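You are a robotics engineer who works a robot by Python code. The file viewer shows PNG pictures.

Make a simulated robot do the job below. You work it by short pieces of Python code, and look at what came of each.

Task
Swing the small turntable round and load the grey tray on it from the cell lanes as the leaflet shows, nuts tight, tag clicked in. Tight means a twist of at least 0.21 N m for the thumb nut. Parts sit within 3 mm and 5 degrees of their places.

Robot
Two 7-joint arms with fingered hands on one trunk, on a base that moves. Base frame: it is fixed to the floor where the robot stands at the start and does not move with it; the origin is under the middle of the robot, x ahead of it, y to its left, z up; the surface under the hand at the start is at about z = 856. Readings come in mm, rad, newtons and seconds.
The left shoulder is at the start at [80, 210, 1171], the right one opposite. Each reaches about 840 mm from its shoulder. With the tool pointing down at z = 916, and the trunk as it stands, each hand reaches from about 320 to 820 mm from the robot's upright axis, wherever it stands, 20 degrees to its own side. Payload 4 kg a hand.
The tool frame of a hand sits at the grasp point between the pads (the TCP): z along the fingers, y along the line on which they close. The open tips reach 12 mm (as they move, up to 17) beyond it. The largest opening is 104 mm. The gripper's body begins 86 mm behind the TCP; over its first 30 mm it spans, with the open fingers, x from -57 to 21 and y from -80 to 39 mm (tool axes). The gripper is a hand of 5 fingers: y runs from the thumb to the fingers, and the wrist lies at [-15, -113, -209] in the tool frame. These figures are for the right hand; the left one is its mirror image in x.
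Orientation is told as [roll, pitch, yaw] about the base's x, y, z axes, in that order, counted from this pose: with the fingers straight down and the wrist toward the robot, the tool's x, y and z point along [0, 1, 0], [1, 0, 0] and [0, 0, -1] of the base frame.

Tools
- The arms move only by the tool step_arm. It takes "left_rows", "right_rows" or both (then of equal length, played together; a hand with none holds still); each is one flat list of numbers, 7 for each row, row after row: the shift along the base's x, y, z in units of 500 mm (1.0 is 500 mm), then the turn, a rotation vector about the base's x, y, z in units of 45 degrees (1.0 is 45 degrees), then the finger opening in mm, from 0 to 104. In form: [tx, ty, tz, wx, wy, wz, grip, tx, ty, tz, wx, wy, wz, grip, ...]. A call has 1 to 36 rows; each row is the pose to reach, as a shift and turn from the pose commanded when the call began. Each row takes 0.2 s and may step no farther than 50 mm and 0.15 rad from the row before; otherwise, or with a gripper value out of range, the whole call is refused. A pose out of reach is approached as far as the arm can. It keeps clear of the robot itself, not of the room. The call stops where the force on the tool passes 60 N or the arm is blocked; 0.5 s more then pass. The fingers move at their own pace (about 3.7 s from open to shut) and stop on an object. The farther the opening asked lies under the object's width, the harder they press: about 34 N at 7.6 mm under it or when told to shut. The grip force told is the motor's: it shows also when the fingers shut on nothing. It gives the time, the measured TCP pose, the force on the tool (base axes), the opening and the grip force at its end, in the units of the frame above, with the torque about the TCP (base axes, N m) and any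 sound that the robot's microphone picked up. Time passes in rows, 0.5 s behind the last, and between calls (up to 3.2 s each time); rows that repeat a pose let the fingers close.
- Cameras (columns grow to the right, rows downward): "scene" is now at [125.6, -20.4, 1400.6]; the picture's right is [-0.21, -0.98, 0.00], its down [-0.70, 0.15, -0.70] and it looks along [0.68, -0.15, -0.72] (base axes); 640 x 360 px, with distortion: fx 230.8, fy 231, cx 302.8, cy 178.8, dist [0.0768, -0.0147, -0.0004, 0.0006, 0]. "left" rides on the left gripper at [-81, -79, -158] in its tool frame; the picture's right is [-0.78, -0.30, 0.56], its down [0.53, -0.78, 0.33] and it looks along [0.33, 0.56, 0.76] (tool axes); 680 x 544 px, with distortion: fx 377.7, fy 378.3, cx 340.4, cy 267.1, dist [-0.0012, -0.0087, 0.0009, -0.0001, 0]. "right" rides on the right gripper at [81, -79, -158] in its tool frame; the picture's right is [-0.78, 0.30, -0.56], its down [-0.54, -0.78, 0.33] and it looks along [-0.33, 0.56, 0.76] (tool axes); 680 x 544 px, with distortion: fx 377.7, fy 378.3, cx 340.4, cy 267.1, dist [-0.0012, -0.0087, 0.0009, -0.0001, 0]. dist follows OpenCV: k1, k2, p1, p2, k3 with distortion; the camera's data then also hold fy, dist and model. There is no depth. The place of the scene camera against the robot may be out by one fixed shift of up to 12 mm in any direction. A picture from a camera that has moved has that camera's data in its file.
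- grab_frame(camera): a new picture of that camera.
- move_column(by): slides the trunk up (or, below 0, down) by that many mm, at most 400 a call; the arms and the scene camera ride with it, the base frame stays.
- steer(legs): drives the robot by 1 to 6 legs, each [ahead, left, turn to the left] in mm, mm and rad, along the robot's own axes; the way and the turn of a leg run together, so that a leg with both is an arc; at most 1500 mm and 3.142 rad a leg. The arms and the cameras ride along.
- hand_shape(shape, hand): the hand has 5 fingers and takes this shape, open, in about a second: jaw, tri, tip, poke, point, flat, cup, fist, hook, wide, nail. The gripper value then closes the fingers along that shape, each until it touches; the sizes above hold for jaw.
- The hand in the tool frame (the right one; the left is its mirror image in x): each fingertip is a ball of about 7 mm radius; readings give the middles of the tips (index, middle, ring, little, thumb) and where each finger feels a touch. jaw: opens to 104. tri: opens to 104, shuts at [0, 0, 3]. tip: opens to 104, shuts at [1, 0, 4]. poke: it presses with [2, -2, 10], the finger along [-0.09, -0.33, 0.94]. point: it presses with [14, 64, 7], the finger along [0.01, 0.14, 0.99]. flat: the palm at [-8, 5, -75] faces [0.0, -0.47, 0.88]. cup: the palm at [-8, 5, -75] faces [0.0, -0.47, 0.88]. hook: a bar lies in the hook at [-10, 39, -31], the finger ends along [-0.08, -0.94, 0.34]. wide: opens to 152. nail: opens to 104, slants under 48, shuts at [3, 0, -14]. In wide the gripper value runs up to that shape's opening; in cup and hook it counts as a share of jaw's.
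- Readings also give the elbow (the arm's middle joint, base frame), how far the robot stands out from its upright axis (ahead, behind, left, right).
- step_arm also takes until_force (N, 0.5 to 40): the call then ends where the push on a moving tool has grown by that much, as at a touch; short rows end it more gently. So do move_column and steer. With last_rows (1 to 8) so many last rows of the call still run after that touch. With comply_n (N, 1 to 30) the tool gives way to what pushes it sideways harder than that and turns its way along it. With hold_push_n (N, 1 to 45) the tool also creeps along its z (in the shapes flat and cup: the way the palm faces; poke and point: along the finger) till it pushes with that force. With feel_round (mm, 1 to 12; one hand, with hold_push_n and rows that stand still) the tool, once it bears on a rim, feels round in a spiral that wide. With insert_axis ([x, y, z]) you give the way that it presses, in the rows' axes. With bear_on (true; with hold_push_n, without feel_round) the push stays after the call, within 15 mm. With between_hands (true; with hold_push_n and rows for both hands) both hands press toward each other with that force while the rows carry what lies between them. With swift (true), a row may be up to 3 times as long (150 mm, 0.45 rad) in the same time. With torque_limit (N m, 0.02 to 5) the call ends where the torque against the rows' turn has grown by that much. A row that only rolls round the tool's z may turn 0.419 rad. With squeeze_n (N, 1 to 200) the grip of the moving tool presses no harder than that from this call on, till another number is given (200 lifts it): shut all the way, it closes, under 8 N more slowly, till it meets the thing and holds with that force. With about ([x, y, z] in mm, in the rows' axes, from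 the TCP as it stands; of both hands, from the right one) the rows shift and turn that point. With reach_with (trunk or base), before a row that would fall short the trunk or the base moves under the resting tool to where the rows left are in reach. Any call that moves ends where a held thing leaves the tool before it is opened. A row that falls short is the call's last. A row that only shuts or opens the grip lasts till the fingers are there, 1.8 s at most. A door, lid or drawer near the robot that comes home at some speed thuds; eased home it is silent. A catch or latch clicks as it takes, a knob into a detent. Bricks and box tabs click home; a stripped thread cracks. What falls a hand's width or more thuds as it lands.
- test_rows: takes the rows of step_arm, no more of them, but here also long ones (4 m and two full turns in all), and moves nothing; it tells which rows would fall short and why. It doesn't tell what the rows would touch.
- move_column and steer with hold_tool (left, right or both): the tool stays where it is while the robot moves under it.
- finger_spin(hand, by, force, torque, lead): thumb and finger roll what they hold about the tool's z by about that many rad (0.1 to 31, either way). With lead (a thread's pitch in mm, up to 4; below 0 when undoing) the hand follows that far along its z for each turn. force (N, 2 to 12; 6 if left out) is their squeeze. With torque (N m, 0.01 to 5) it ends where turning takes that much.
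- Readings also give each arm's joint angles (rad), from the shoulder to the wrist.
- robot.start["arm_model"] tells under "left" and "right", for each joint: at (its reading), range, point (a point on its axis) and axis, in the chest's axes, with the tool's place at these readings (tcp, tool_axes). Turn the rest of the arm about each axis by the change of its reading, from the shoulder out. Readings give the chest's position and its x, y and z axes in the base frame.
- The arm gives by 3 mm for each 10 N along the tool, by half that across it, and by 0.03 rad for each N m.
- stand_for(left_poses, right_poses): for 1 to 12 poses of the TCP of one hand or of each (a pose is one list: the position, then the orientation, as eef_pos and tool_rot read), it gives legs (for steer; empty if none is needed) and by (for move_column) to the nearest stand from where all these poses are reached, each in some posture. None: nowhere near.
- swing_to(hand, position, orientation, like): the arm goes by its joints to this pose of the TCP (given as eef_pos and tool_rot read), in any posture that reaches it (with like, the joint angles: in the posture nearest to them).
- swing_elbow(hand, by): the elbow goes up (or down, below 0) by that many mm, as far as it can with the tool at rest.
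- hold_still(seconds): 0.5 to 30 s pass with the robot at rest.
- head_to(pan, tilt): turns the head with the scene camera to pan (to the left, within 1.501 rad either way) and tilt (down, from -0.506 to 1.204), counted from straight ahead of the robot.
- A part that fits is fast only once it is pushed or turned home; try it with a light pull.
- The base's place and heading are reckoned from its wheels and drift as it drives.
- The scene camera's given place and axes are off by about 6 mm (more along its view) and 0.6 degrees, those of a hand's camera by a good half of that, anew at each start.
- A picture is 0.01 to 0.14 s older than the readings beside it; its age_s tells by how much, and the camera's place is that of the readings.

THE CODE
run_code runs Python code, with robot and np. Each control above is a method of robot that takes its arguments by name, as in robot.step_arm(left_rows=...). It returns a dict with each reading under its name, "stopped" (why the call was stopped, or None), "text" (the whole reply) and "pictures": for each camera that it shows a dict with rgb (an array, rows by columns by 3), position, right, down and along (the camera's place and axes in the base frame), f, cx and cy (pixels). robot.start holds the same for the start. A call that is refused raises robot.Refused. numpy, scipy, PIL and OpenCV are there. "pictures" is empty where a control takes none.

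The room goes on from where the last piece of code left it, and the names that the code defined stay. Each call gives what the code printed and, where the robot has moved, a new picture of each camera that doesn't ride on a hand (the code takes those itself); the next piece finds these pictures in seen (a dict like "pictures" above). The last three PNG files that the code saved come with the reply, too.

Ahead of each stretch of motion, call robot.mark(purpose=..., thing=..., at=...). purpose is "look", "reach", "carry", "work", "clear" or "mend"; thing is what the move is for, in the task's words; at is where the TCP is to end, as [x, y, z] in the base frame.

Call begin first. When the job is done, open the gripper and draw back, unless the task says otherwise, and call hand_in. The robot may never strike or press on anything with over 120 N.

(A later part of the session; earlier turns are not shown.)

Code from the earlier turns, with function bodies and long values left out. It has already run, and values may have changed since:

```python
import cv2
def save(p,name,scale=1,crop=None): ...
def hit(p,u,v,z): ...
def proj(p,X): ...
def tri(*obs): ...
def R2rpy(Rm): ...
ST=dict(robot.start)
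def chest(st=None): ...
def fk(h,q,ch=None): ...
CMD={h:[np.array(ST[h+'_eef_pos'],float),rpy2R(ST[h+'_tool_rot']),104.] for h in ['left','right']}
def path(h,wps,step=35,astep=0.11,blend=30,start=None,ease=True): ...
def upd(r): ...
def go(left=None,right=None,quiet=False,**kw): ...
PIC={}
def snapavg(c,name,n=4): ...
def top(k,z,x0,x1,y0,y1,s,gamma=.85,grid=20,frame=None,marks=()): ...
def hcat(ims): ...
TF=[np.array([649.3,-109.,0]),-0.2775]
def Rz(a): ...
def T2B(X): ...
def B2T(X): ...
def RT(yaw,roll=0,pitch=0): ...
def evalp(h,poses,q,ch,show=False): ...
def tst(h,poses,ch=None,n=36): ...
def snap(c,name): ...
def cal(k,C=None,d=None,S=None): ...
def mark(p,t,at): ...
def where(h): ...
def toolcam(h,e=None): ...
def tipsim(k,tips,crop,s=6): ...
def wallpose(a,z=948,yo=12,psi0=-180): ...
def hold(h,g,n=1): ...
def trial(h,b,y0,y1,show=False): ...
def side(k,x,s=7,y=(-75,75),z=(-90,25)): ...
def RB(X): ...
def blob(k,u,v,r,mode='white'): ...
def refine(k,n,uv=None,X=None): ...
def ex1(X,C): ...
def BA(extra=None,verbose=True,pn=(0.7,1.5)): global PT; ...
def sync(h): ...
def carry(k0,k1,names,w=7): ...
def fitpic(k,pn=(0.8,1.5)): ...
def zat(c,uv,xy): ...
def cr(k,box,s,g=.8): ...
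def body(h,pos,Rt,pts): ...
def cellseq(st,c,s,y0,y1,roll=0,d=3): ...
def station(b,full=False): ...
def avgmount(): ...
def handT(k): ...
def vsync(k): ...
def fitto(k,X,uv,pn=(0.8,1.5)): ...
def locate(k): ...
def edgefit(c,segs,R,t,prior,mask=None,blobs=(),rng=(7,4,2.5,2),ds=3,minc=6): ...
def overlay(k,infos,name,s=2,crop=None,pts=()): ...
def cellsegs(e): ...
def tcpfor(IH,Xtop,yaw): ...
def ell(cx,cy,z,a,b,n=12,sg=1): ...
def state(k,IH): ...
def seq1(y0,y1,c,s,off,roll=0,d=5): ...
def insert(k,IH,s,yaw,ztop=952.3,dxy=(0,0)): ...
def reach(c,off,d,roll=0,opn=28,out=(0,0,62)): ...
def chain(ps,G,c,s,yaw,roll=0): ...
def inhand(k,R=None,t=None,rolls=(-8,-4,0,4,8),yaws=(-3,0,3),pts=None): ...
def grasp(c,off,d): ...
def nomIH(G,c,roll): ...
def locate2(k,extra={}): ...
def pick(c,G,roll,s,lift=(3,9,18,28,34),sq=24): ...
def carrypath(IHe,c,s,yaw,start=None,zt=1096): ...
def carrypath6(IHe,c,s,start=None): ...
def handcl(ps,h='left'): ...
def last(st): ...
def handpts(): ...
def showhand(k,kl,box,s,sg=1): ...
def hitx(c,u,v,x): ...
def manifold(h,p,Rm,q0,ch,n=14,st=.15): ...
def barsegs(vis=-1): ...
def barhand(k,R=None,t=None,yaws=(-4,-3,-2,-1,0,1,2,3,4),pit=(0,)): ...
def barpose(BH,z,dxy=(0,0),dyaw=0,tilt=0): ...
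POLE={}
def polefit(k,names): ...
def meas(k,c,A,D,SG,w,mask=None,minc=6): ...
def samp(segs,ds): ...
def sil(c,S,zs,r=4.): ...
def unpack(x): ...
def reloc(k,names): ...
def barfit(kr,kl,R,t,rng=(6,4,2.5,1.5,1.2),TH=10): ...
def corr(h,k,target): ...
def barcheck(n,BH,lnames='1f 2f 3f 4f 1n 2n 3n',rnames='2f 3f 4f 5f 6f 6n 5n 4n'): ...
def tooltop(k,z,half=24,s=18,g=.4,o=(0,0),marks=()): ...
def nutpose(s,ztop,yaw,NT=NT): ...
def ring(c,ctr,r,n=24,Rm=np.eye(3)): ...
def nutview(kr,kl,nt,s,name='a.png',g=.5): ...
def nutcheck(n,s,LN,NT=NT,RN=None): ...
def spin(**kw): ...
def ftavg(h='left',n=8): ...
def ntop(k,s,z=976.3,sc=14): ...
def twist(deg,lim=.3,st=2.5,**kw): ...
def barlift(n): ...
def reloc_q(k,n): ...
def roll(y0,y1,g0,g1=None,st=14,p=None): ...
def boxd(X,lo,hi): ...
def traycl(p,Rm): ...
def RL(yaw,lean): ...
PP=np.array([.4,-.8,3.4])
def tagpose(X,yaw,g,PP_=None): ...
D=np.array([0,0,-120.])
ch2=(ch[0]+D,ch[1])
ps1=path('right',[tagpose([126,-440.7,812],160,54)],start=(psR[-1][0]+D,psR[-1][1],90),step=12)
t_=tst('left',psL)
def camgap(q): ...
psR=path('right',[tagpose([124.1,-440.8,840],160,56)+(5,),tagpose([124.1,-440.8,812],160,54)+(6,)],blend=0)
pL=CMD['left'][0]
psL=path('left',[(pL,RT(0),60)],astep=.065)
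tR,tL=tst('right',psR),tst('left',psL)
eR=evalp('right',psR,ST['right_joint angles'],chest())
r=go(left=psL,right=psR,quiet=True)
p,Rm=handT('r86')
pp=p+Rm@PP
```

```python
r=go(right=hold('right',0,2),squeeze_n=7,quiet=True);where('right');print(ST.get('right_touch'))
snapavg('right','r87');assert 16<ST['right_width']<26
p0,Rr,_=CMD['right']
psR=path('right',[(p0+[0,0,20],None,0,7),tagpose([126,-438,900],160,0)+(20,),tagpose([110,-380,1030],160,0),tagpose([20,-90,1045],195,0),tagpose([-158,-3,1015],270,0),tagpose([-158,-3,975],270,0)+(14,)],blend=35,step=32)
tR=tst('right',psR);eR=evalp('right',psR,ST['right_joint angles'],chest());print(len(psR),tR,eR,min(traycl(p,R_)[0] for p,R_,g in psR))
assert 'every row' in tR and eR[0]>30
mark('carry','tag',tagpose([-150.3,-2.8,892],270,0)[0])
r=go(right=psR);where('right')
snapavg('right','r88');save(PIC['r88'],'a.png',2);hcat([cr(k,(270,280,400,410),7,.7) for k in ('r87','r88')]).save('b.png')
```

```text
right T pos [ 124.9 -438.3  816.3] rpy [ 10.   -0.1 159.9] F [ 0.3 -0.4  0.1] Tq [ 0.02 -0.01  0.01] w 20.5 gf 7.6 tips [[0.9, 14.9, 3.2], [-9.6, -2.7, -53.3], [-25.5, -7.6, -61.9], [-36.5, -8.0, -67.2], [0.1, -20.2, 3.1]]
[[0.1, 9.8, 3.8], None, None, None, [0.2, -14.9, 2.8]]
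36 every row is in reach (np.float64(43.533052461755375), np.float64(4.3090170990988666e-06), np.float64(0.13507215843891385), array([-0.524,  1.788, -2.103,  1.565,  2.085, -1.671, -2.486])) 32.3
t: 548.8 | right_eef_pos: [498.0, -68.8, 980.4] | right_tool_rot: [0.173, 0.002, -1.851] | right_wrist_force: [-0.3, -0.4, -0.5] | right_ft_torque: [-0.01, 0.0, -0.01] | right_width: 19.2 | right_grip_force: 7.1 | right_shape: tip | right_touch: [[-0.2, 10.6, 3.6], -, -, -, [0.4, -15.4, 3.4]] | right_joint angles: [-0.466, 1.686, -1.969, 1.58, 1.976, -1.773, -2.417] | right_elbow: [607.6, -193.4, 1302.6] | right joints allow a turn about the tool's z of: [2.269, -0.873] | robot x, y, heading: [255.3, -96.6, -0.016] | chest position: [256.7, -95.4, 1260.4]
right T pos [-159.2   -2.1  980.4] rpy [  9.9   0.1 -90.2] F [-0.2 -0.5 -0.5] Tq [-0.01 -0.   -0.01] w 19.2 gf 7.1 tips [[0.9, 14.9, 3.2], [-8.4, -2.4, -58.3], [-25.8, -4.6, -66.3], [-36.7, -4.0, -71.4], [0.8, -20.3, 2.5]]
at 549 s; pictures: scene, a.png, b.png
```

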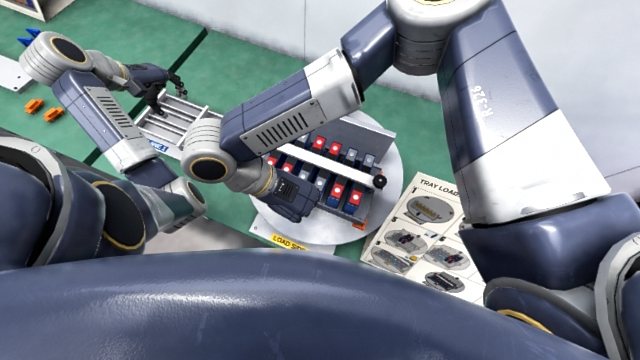

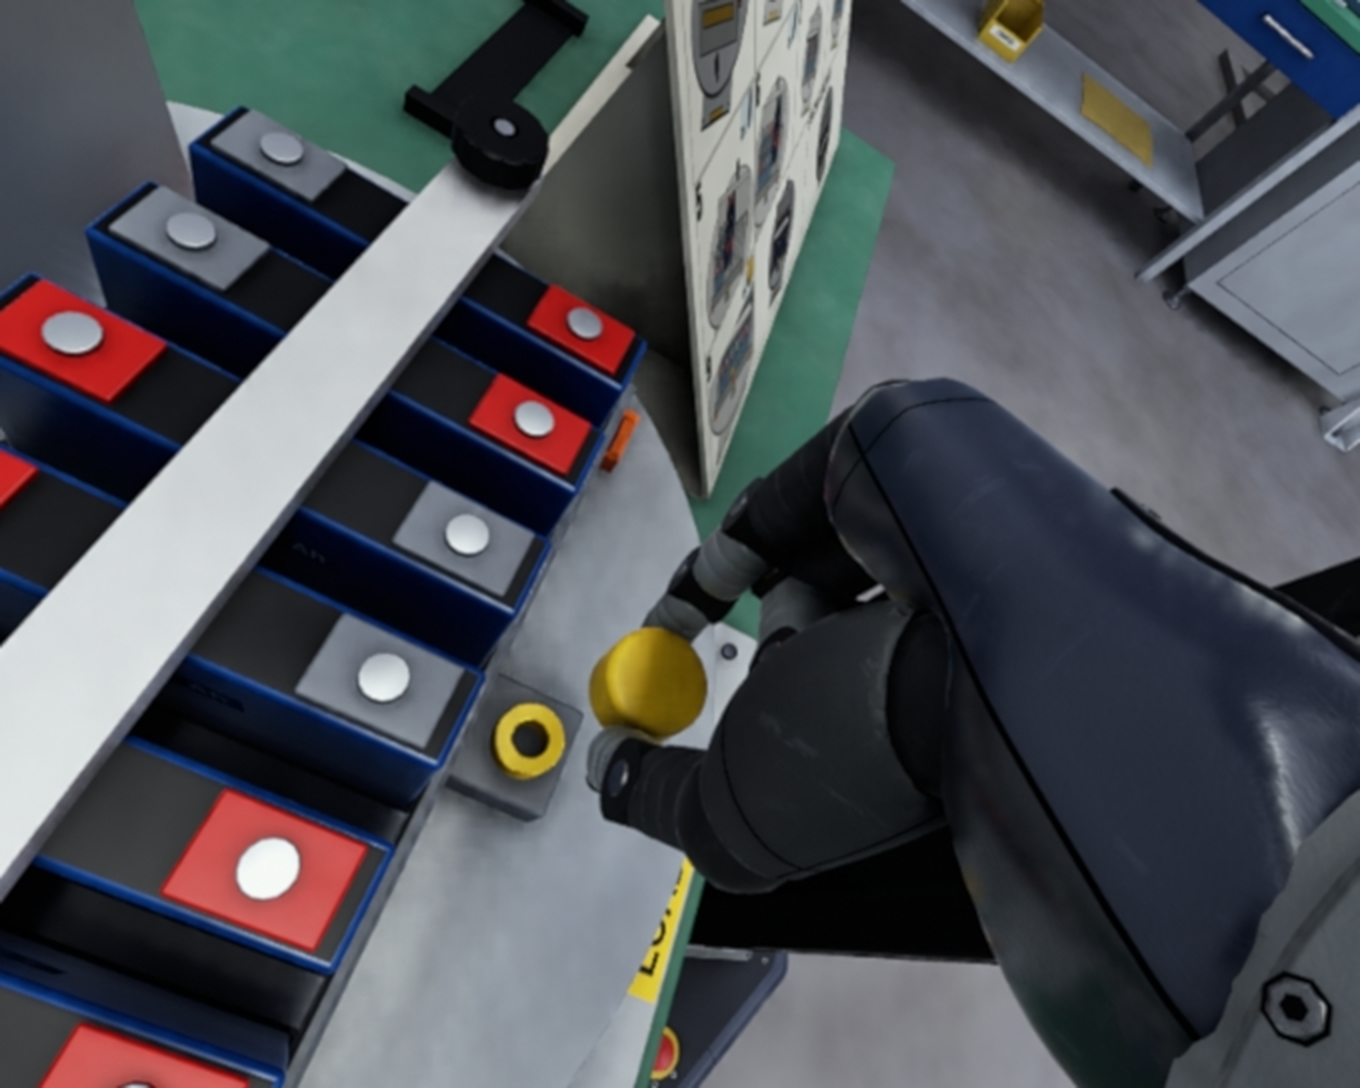

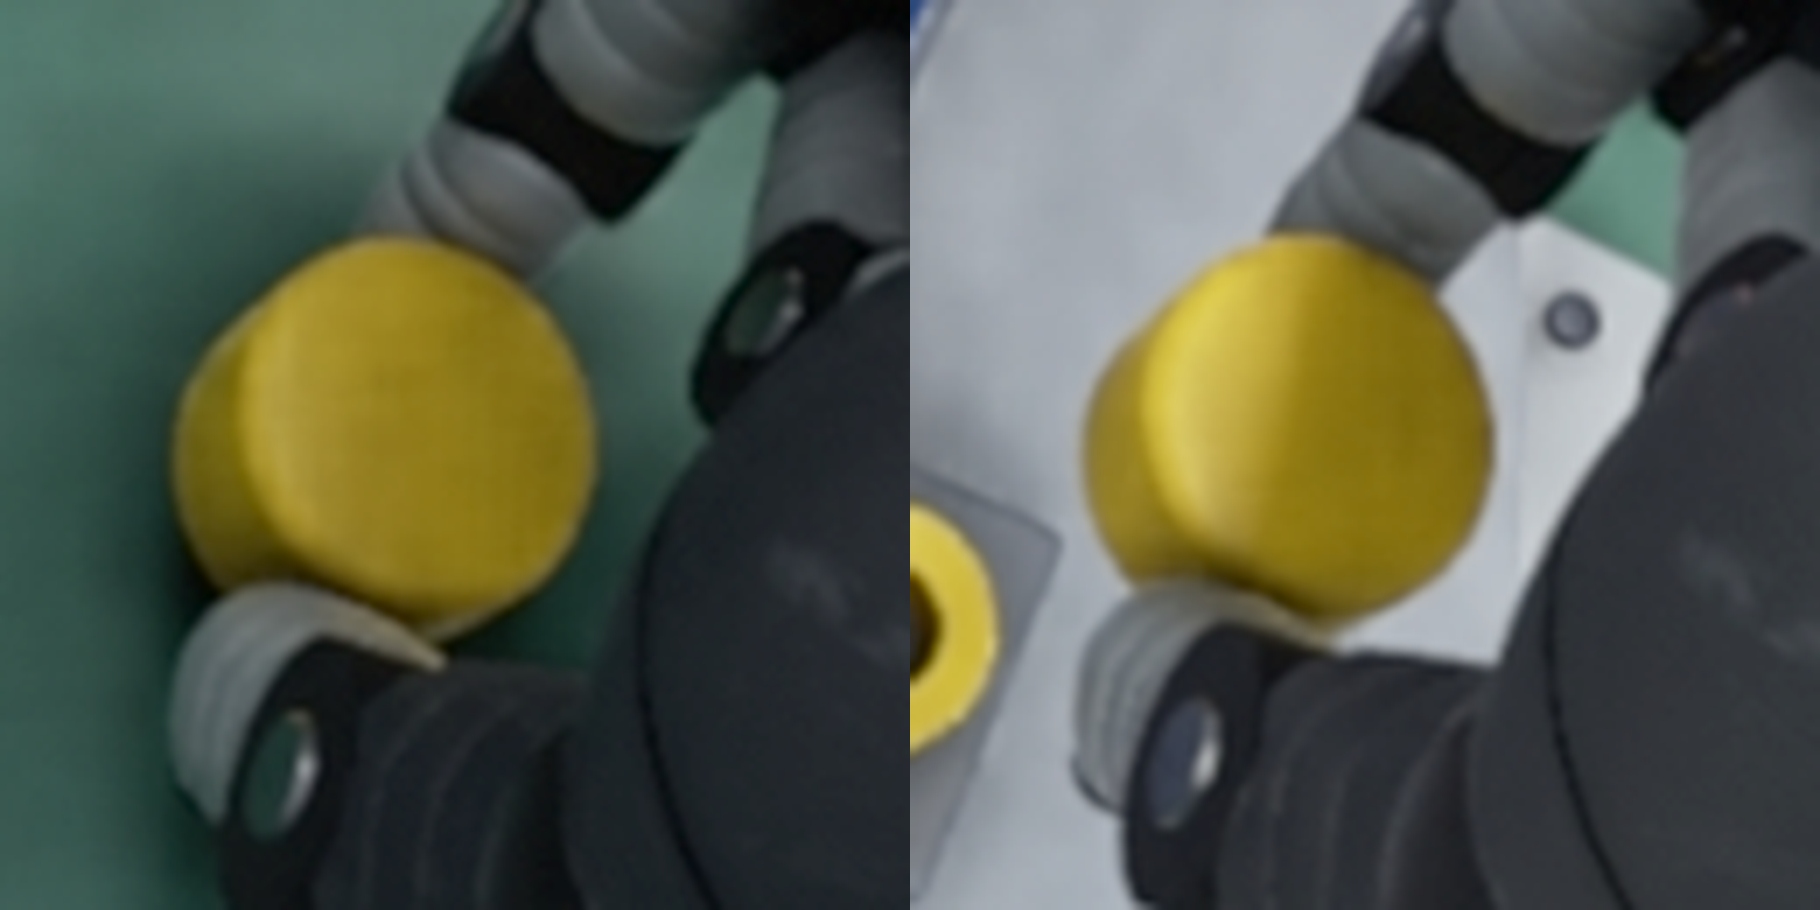

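```python
RT_='6n 5n 4n 3n 2n 6f 5f 4f';reloc('r88',RT_)
def sockfit(k,X0):
    c=cal(k);c['rgb']=PIC[k]['rgb'];o=edgefit(c,ell(0,0,0,12,12,sg=1)+ell(0,0,0,6,6,sg=-1),np.eye(3),np.array(X0,float),np.array([3,3,.01,.01,.01,.01]),None,(),rng=(5,3,2),ds=1.5,minc=8);return proj(c,o[1])[0],o
obs_=[]
for k in ('r88','l62b'):
    uv,o=sockfit(k,[-150.4,-2.4,884]);obs_.append((cal(k),*uv));print(k,o[1].round(2),o[2]['med'])
SKT,res=tri(*obs_);print(SKT,res)
def tagfit(k,R,t,pr=(1.5,1.5,.6,4,4,.01)):
    c=toolcam('right');im=PIC[k]['rgb'].astype(np.float32);Y=(np.minimum(im[...,0],im[...,1]*1.25)-im[...,2])/(im[...,0]+im[...,2]+25);Y=cv2.GaussianBlur(Y,(0,0),.6)
    x=np.zeros(6);H=12.5
    def tf(X,x): return (X@cv2.Rodrigues(np.radians(x[3:]))[0].T+x[:3])@R.T+t
    v=R.T@(c['position']-t);a0=np.arctan2(v[1],v[0]);segs=[]
    c['rgb']=PIC[k]['rgb']
    def arc(a,b,z,r,n,sg):
        th=np.linspace(a,b,n+1);Pn=np.c_[r*np.cos(th),r*np.sin(th),th*0+z];return [(Pn[i],Pn[i+1],-sg*np.r_[Pn[i][:2],0]*.1) for i in range(n)]
    segs=arc(a0+1.6,a0+4.7,.4,12.9,16,0)+arc(a0-1.3,a0+1.3,.7,12.9,14,1)+arc(a0-1.5,a0+1.5,H,12.9,16,0)
    m=np.zeros((544,680),np.uint8);cv2.fillPoly(m,[np.array([(285,362),(312,359),(338,368),(345,400),(285,400)])],1)
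    o=edgefit(c,segs,R,t,np.array(pr),m,(),rng=(4,2.5,2),ds=1.2,minc=6);print(k,'tag top in tool',o[1].round(2),'axis',o[0][:,2].round(3),o[2]['n'],round(o[2]['med'],2));return o
p,Rm=handT('r87');Rt0=Rm.T@Rz(-TF[1])@RT(160);t0=Rm.T@(np.array([126.5,-441.8,818.5])-p)
TA=tagfit('r87',Rt0,t0,(2,2,.05,4,4,.01));print(Rt0[:,2]);TB=tagfit('r88',TA[0],TA[1])
hcat([overlay('r87',[TA[2]],None,6,(280,300,370,390)),overlay('r88',[TB[2]],None,6,(280,300,370,390)),top('r88',SKT[2],-175,-125,-28,22,11,.8,5,marks=[(*SKT[:2],6),(*SKT[:2],12)])]).save('a.png')
```

```text
r88 [-0.2  3.1  0.2 -0.7 -1.7  2.1] {'6n': 0.4, '5n': 0.1, '4n': 0.1, '3n': 0.4, '2n': 0.3, '6f': 0.0, '5f': 0.1, '4f': 0.2}
r88 [-150.25   -2.95  884.  ] 0.21109631739162765
l62b [-150.25   -3.01  884.  ] 0.21313251831444788
[-150.246   -2.92   884.113] [0.012 0.012]
r87 tag top in tool [ 1.32 -1.02 -2.39] axis [-0.146  0.031  0.989] 64 0.41
[-0.174 -0.001  0.985]
r88 tag top in tool [ 2.44 -1.92 -4.07] axis [-0.151 -0.014  0.988] 65 0.19
at 549 s; pictures: a.png
```

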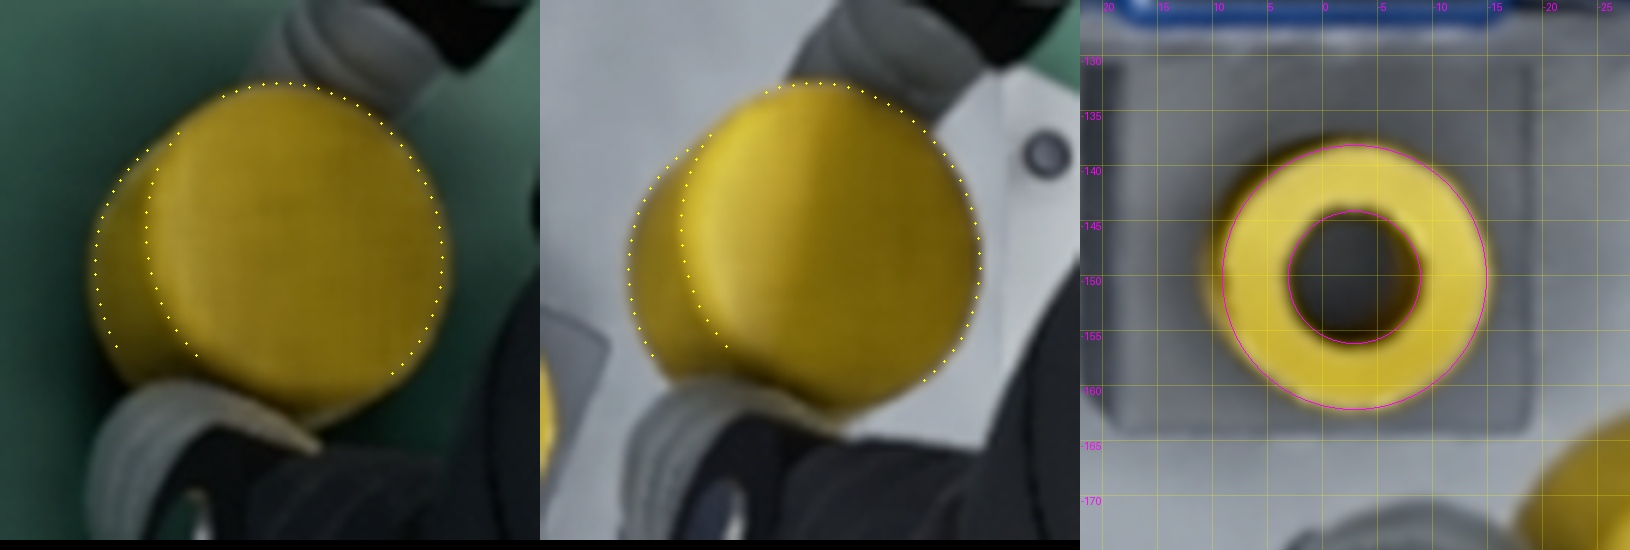

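```python
TT=np.array([1.8,-1.5,-3.])
def tpose(ztop,g=0,dxy=(0,0)): return tagpose(np.r_[SKT[:2]+dxy,ztop],270,g,TT)
vsync('r88')
psR=path('right',[tpose(930,0,(-1,0))+(12,),tpose(905)+(6,)],blend=10)
tR=tst('right',psR);print(tR,min(traycl(p,R_)[0] for p,R_,g in psR));assert 'every row' in tR
r=go(right=psR,until_force=4,quiet=True);where('right')
def tagcheck(k,names='5n 4n 3n 2n 6n'):
    snapavg('right',k);reloc(k,names);p,Rm=handT(k);o=tagfit(k,TB[0],TT,(1.5,1.5,.05,4,4,.01));tt=p+Rm@o[1]
    print('hand',p.round(2),np.degrees(R2rpy(Rm)).round(1),'tag top - socket',(tt-SKT).round(2),'axis',(Rm@o[0][:,2]).round(3));c=cal(k)
    hcat([cr(k,(0,0,680,544),1.4),overlay(k,[o[2]],None,7,(260,290,370,400),pts=np.r_[ring(c,SKT,12.2),ring(c,SKT-[0,0,7],12.2)])]).save('a.png');return o
o=tagcheck('r89')
```

```text
seen hand at [-159.4   -2.   978.4] [ 10.1   0.3 -90.2]
every row is in reach 11.8
right T pos [-151.5   -6.4  902.2] rpy [ 10.    0.1 -89.7] F [-0.3 -0.5  0. ] Tq [ 0.02 -0.03  0.02] w 19.2 gf 7.4 tips [[1.4, 14.5, 4.3], [-8.4, -2.4, -58.3], [-25.8, -4.6, -66.3], [-36.7, -4.0, -71.4], [1.0, -20.6, 3.4]]
r89 [-0.6  1.9  0.1 -0.6  0.7  1.8] {'5n': 0.1, '4n': 0.1, '3n': 0.5, '2n': 0.1, '6n': 0.2}
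r89 tag top in tool [ 2.07 -1.06 -2.95] axis [-0.152 -0.077  0.985] 57 0.25
hand [-151.53   -4.23  903.28] [  9.9   0.1 -89.8] tag top - socket [ 0.24 -0.25 22.43] axis [ 0.019  0.079 -0.997]
at 552 s; pictures: scene, a.png
```

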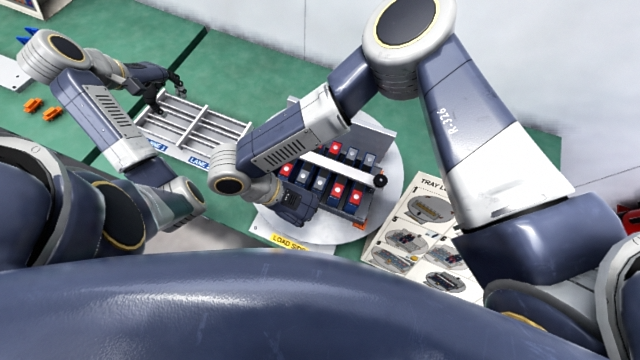

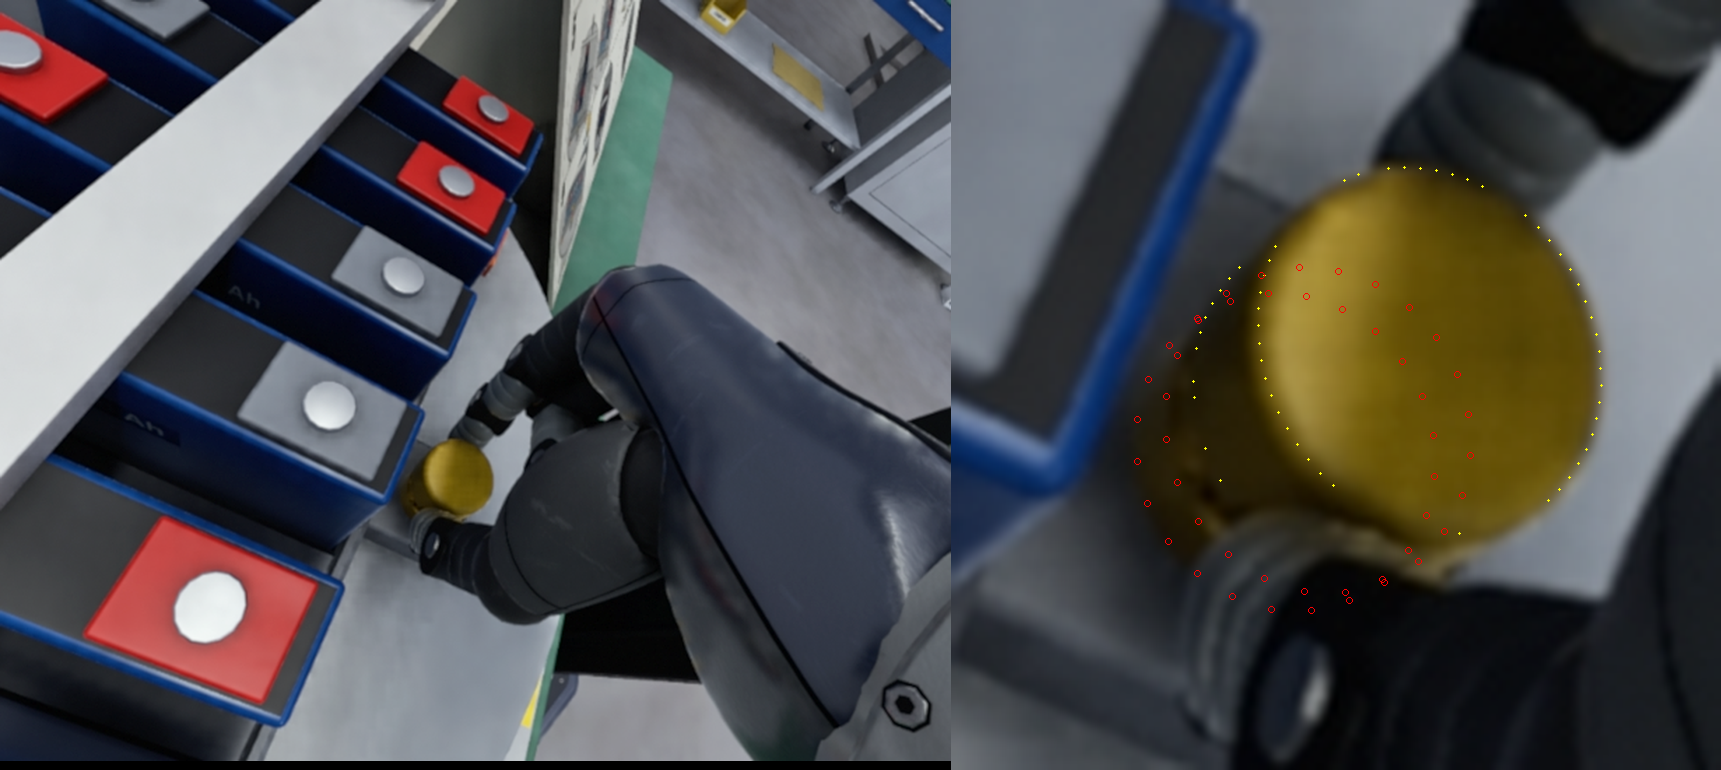

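```python
vsync('r89')
psR=[tpose(z,0,(-.3,-.2)) for z in np.arange(905,894,-1.)]
r=go(right=psR,until_force=4);where('right');print([l for l in r['text'].split('\n') if 'sound' in l or 'click' in l])
o=tagcheck('r90')
```

```text
seen hand at [-151.5   -4.2  903.3] [  9.9   0.1 -89.8]
STOPPED stopped in row 11 (right hand): the force on the tool changed by as much as was asked; the commanded pose now lies on the row's line, as far along as the tool got
t: 555.3 | right_eef_pos: [504.0, -75.1, 894.5] | right_tool_rot: [0.174, -0.007, -1.844] | right_wrist_force: [-1.0, -0.1, -0.9] | right_ft_torque: [-0.03, -0.01, -0.02] | right_width: 18.8 | right_grip_force: 7.2 | right_shape: tip | right_touch: [[0.7, 10.4, 3.5], -, -, -, [0.5, -15.2, 3.3]] | right_joint angles: [-0.501, 1.515, -2.1, 1.475, 1.838, -1.655, -2.468] | right_elbow: [604.7, -181.9, 1248.2] | right joints allow a turn about the tool's z of: [2.269, -1.047] | robot x, y, heading: [255.3, -96.6, -0.016] | chest position: [257.2, -93.2, 1256.4] | heard: snap | stopped in row 11 (right hand): the force on the tool changed by as much as was asked; the commanded pose now lies on the row's line, as far along as the tool got
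right T pos [-151.7   -6.6  894.5] rpy [ 10.   -0.4 -89.8] F [-0.9 -0.4 -0.9] Tq [-0.03 -0.02 -0.02] w 18.8 gf 7.2 tips [[1.4, 14.5, 4.3], [-8.4, -2.4, -58.3], [-25.8, -4.6, -66.3], [-36.7, -4.0, -71.4], [1.0, -20.6, 3.4]]
[]
r90 [-0.6  2.8  0.6 -0.5 -0.2 -0.1] {'5n': 0.1, '4n': 0.2, '3n': 0.4, '2n': 0.1, '6n': 0.2}
r90 tag top in tool [ 1.96 -0.97 -2.97] axis [-0.155 -0.083  0.984] 58 0.3
hand [-152.23   -5.7   892.65] [ 10.   -0.5 -89.7] tag top - socket [-0.58 -1.78 11.8 ] axis [ 0.019  0.076 -0.997]
at 555 s; pictures: scene, a.png
```

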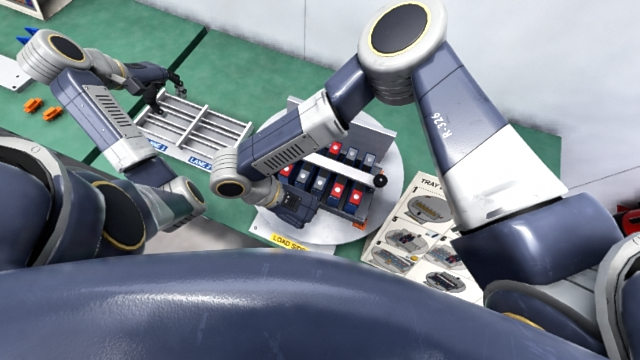

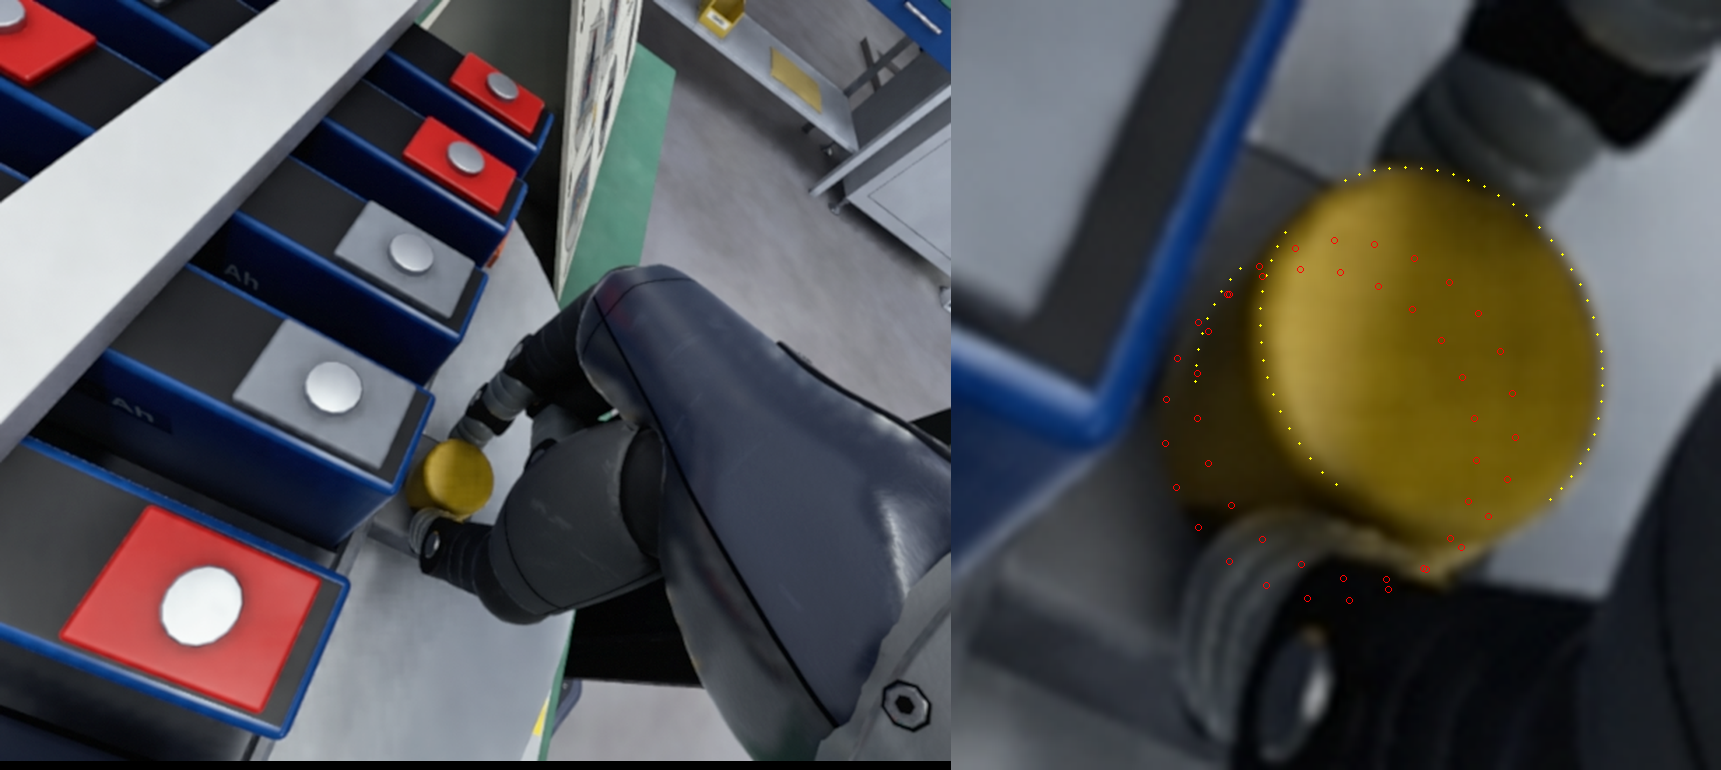

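```python
p,Rr,_=CMD['right'];p=p+Rz(TF[1])@[.4,1,0]
mark('work','tag',p)
r=go(right=[(p-[0,0,z],Rr,0) for z in (1,2,3,3,3)],quiet=True);where('right');print(ST.get('right_mean force'),r.get('heard'))
o=tagcheck('r91')
r=go(right=[(p+[0,0,z],Rr,0) for z in (-1,.5,1.5,2,2,2)],quiet=True);where('right');print(ST.get('right_mean force'),r.get('heard'))
o=tagcheck('r92')
```

```text
right T pos [-150.4   -5.6  892.7] rpy [ 10.1  -0.5 -89.8] F [-1.7 -2.4  5.9] Tq [ 0.01 -0.02  0.01] w 18.8 gf 6.8 tips [[1.4, 14.5, 4.3], [-8.4, -2.4, -58.3], [-25.8, -4.6, -66.3], [-36.7, -4.0, -71.4], [0.7, -20.2, 3.6]]
[-2.15, -1.67, 6.22] None
r91 [ 1.1  3.   0.8 -0.3  0.8  0.2] {'5n': 0.1, '4n': 0.2, '3n': 0.4, '2n': 0.1, '6n': 0.2}
r91 tag top in tool [ 1.66  0.1  -3.  ] axis [-0.159 -0.058  0.986] 65 0.25
hand [-152.09   -5.01  891.75] [ 10.1  -0.6 -89.7] tag top - socket [-0.75 -2.16 10.89] axis [ 0.017  0.049 -0.999]
right T pos [-149.9   -5.5  894.8] rpy [ 10.   -0.5 -89.8] F [-2.  -2.1 -1.5] Tq [-0.03 -0.01 -0.01] w 18.5 gf 6.8 tips [[1.5, 15.7, 3.9], [-8.4, -2.4, -58.3], [-25.8, -4.6, -66.3], [-36.7, -4.0, -71.4], [0.7, -20.2, 3.6]]
[-2.96, -0.43, -1.16] None
r92 [ 0.8  2.7 -0.1 -0.3  0.3 -0.3] {'5n': 0.2, '4n': 0.3, '3n': 0.4, '2n': 0.1, '6n': 0.2}
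r92 tag top in tool [ 1.72 -0.42 -3.  ] axis [-0.176 -0.084  0.981] 63 0.33
hand [-151.7    -5.03  892.81] [ 10.1  -0.5 -89.7] tag top - socket [-0.29 -1.66 11.94] axis [-0.002  0.075 -0.997]
at 558 s; pictures: scene, a.png
```

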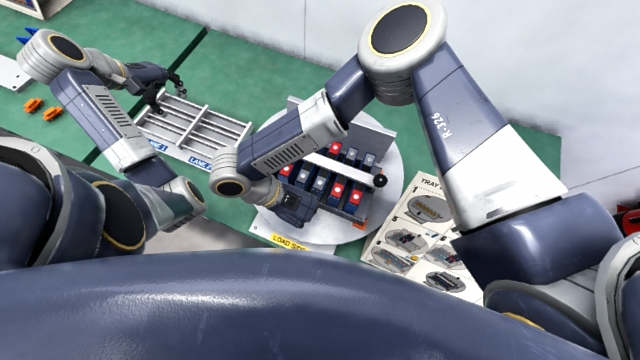

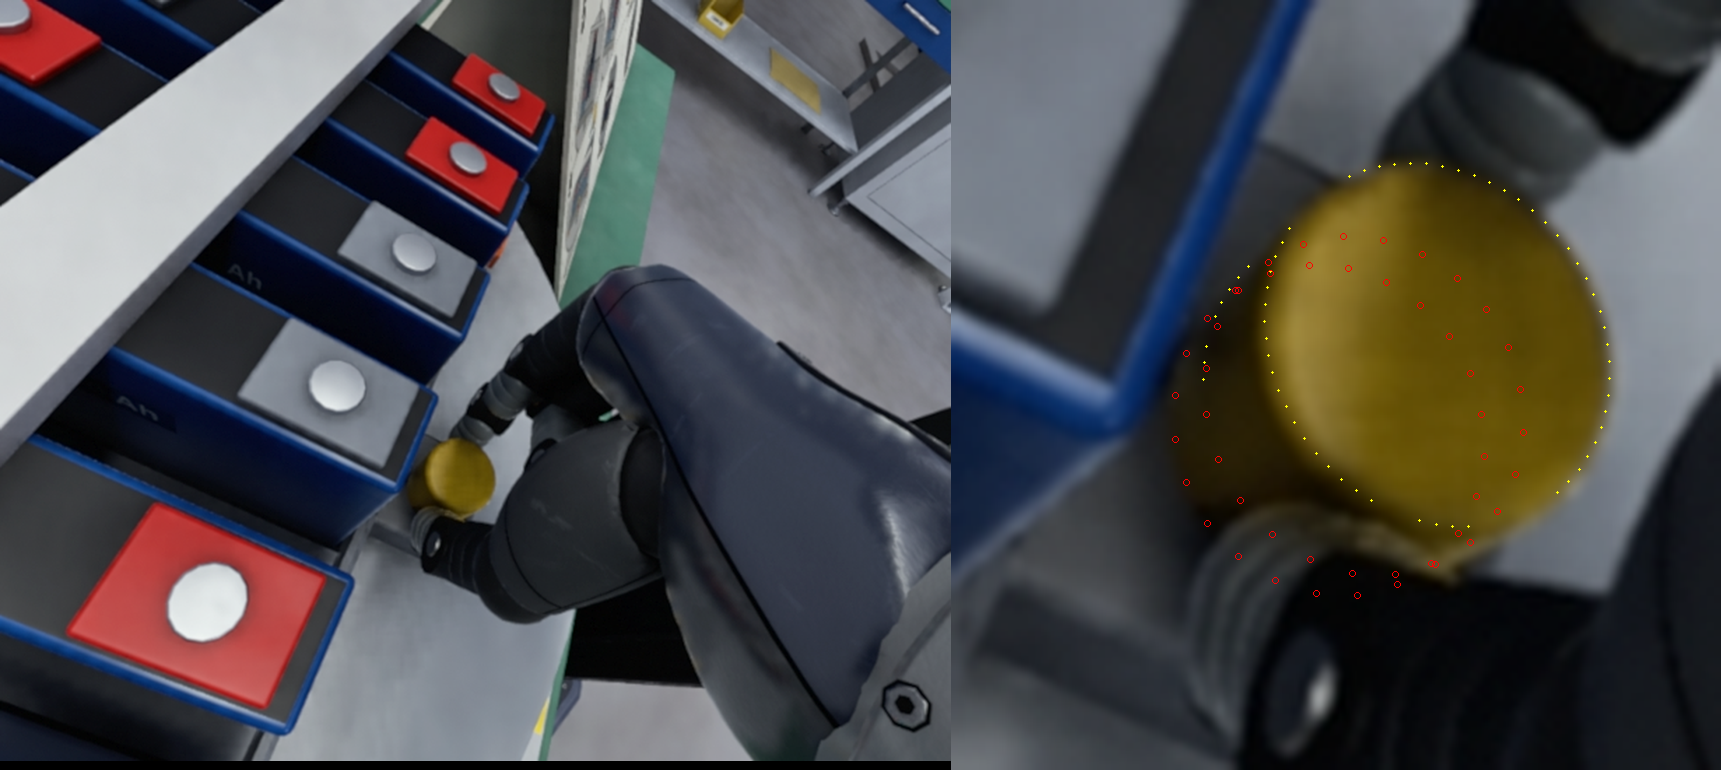

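```python
r=go(right=[(p+[0,0,z],Rr,0) for z in (2.7,3.3,3.3,3.3)],quiet=True);where('right');print(ST.get('right_mean force'),r.get('heard'))
o=tagcheck('r93')
```

```text
right T pos [-150.3   -6.4  894.7] rpy [ 10.   -0.4 -89.8] F [-2.4 -0.2 -4.6] Tq [-0.02  0.   -0.02] w 18.4 gf 7.0 tips [[1.5, 15.7, 3.9], [-8.4, -2.4, -58.3], [-25.8, -4.6, -66.3], [-36.7, -4.0, -71.4], [0.7, -20.2, 3.6]]
[-1.95, -0.51, -4.06] None
r93 [ 0.   2.   1.1 -0.   0.6  0.2] {'5n': 0.2, '4n': 0.2, '3n': 0.5, '2n': 0.1, '6n': 0.2}
r93 tag top in tool [ 1.95 -0.9  -2.97] axis [-0.172 -0.087  0.981] 57 0.33
hand [-151.93   -5.02  893.47] [  9.9  -0.4 -89.7] tag top - socket [-0.27 -1.17 12.61] axis [-0.     0.08  -0.997]
at 559 s; pictures: scene, a.png
```

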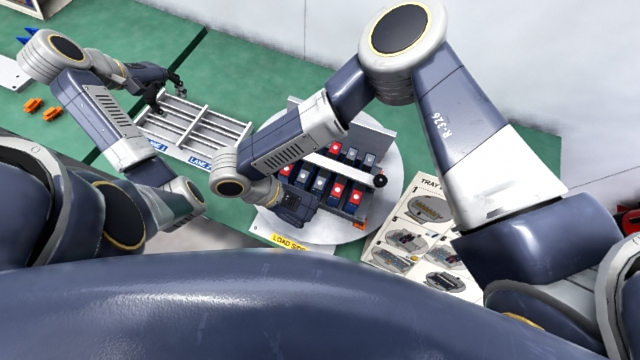

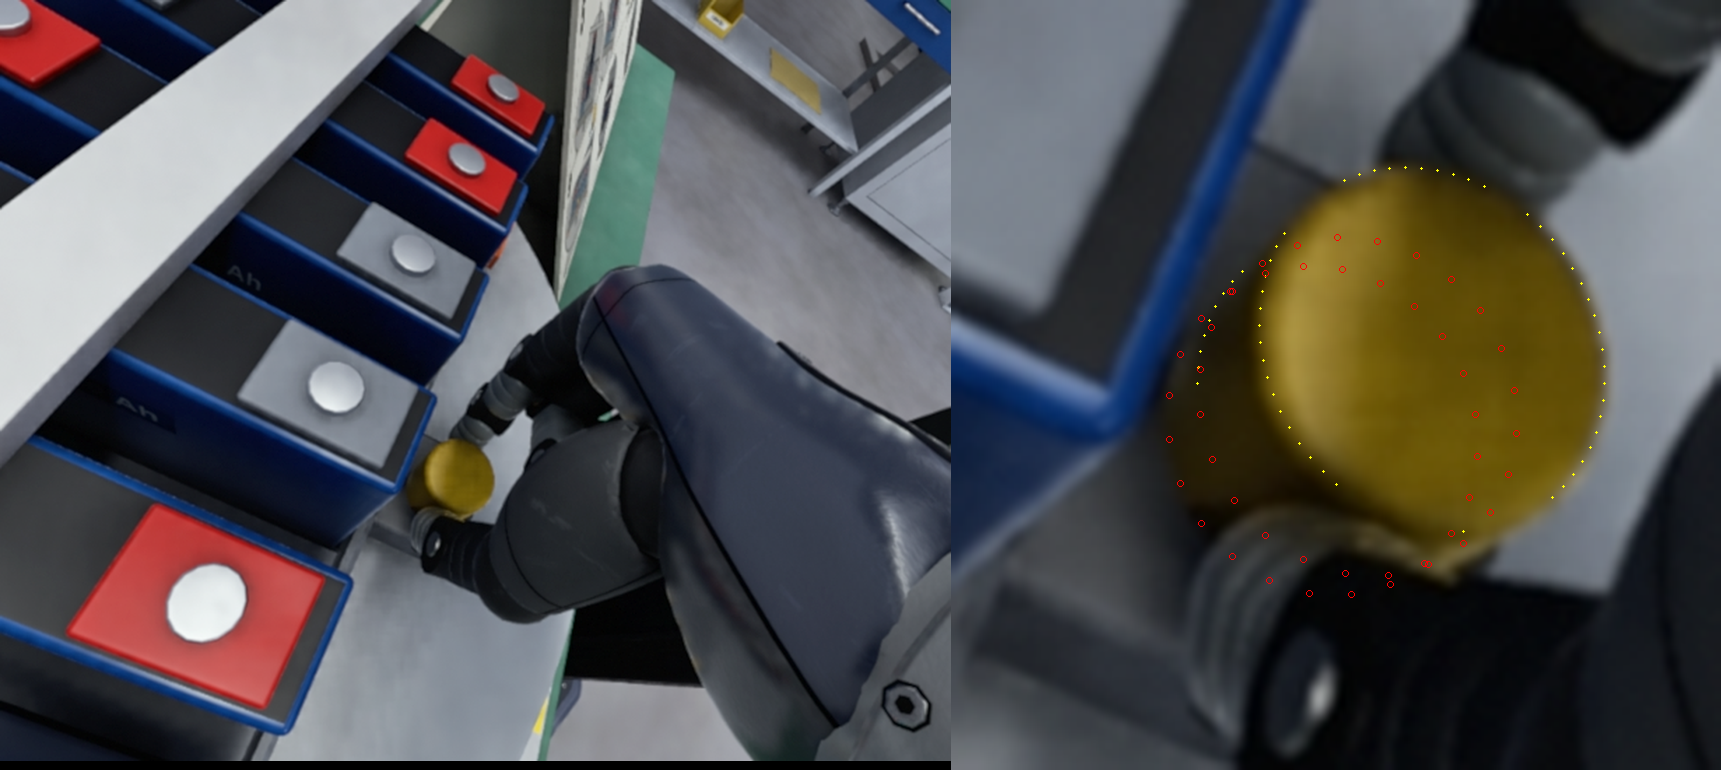

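```python
q0=p+[0,0,1.5]+Rz(TF[1])@[-.6,0,0]
psR=[(q0,Rr,24),(q0,Rr,46)]+path('right',[(q0+Rz(TF[1])@[-4,0,35],None,60,12),(T2B([-172,-25,1065]),RL(255,5),85)],start=(q0,Rr,46),step=22,blend=20)
tR=tst('right',psR);print(tR,min(traycl(a,R_)[0] for a,R_,g in psR),evalp('right',psR,ST['right_joint angles'],chest()));assert 'every row' in tR
mark('clear','tag',psR[-1][0])
r=go(right=psR);where('right')
snapavg('right','r94');snapavg('scene','s94');snapavg('left','l94');reloc('r94','6n 5n 4n 3n 2n 6f 5f 4f 3f')
save(PIC['r94'],'a.png',2);cr('s94',(220,80,440,260),7).save('b.png')
c=cal('r94');print({n:(hit(c,*uv,956.8)-POLE[n])[:2].round(1).tolist() for n,uv in polefit('r94',list(POLE)).items()})
top('r94',896.3,-175,-125,-28,22,14,.8,5,marks=[(*SKT[:2],13)]).save('c.png')
```

```text
every row is in reach 12.1 (np.float64(126.90077449787447), np.float64(1.5862320590453834e-07), np.float64(0.22250286524402152), array([-0.307,  1.926, -1.856,  1.652,  2.325, -1.785, -2.322]))
t: 562.4 | right_eef_pos: [480.7, -86.4, 1065.2] | right_tool_rot: [0.09, 0.002, -2.116] | right_wrist_force: [-0.4, 0.0, 0.0] | right_ft_torque: [0.04, -0.02, -0.03] | right_width: 87.6 | right_grip_force: 0.1 | right_shape: tip | right_joint angles: [-0.293, 1.843, -1.768, 1.653, 2.262, -1.847, -2.244] | right_elbow: [614.5, -245.3, 1339.9] | right joints allow a turn about the tool's z of: [1.396, -1.047] | robot x, y, heading: [255.3, -96.6, -0.016] | chest position: [257.0, -93.9, 1256.2]
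right T pos [-171.   -23.8 1065.2] rpy [   5.2    0.1 -105.3] F [-0.4 -0.1  0. ] Tq [ 0.04 -0.01 -0.03] w 87.6 gf 0.1 tips [[0.1, 50.0, 4.0], [-7.7, -3.8, -48.4], [-25.5, -7.0, -55.7], [-35.8, -7.5, -62.0], [-0.7, -49.8, 3.4]]
r94 [ 0.1  2.4  0.4 -0.2 -0.4 -0.1] {'6n': 0.3, '5n': 0.1, '4n': 0.0, '3n': 0.2, '2n': 0.3, '6f': 0.3}
{'2n': [0.0, 0.1], '3n': [-0.0, -0.1], '4n': [-0.0, 0.0], '5n': [-0.0, -0.1], '6n': [0.1, -0.3], '6f': [-0.1, 0.2]}
at 562 s; pictures: scene, a.png, b.png, c.png
```

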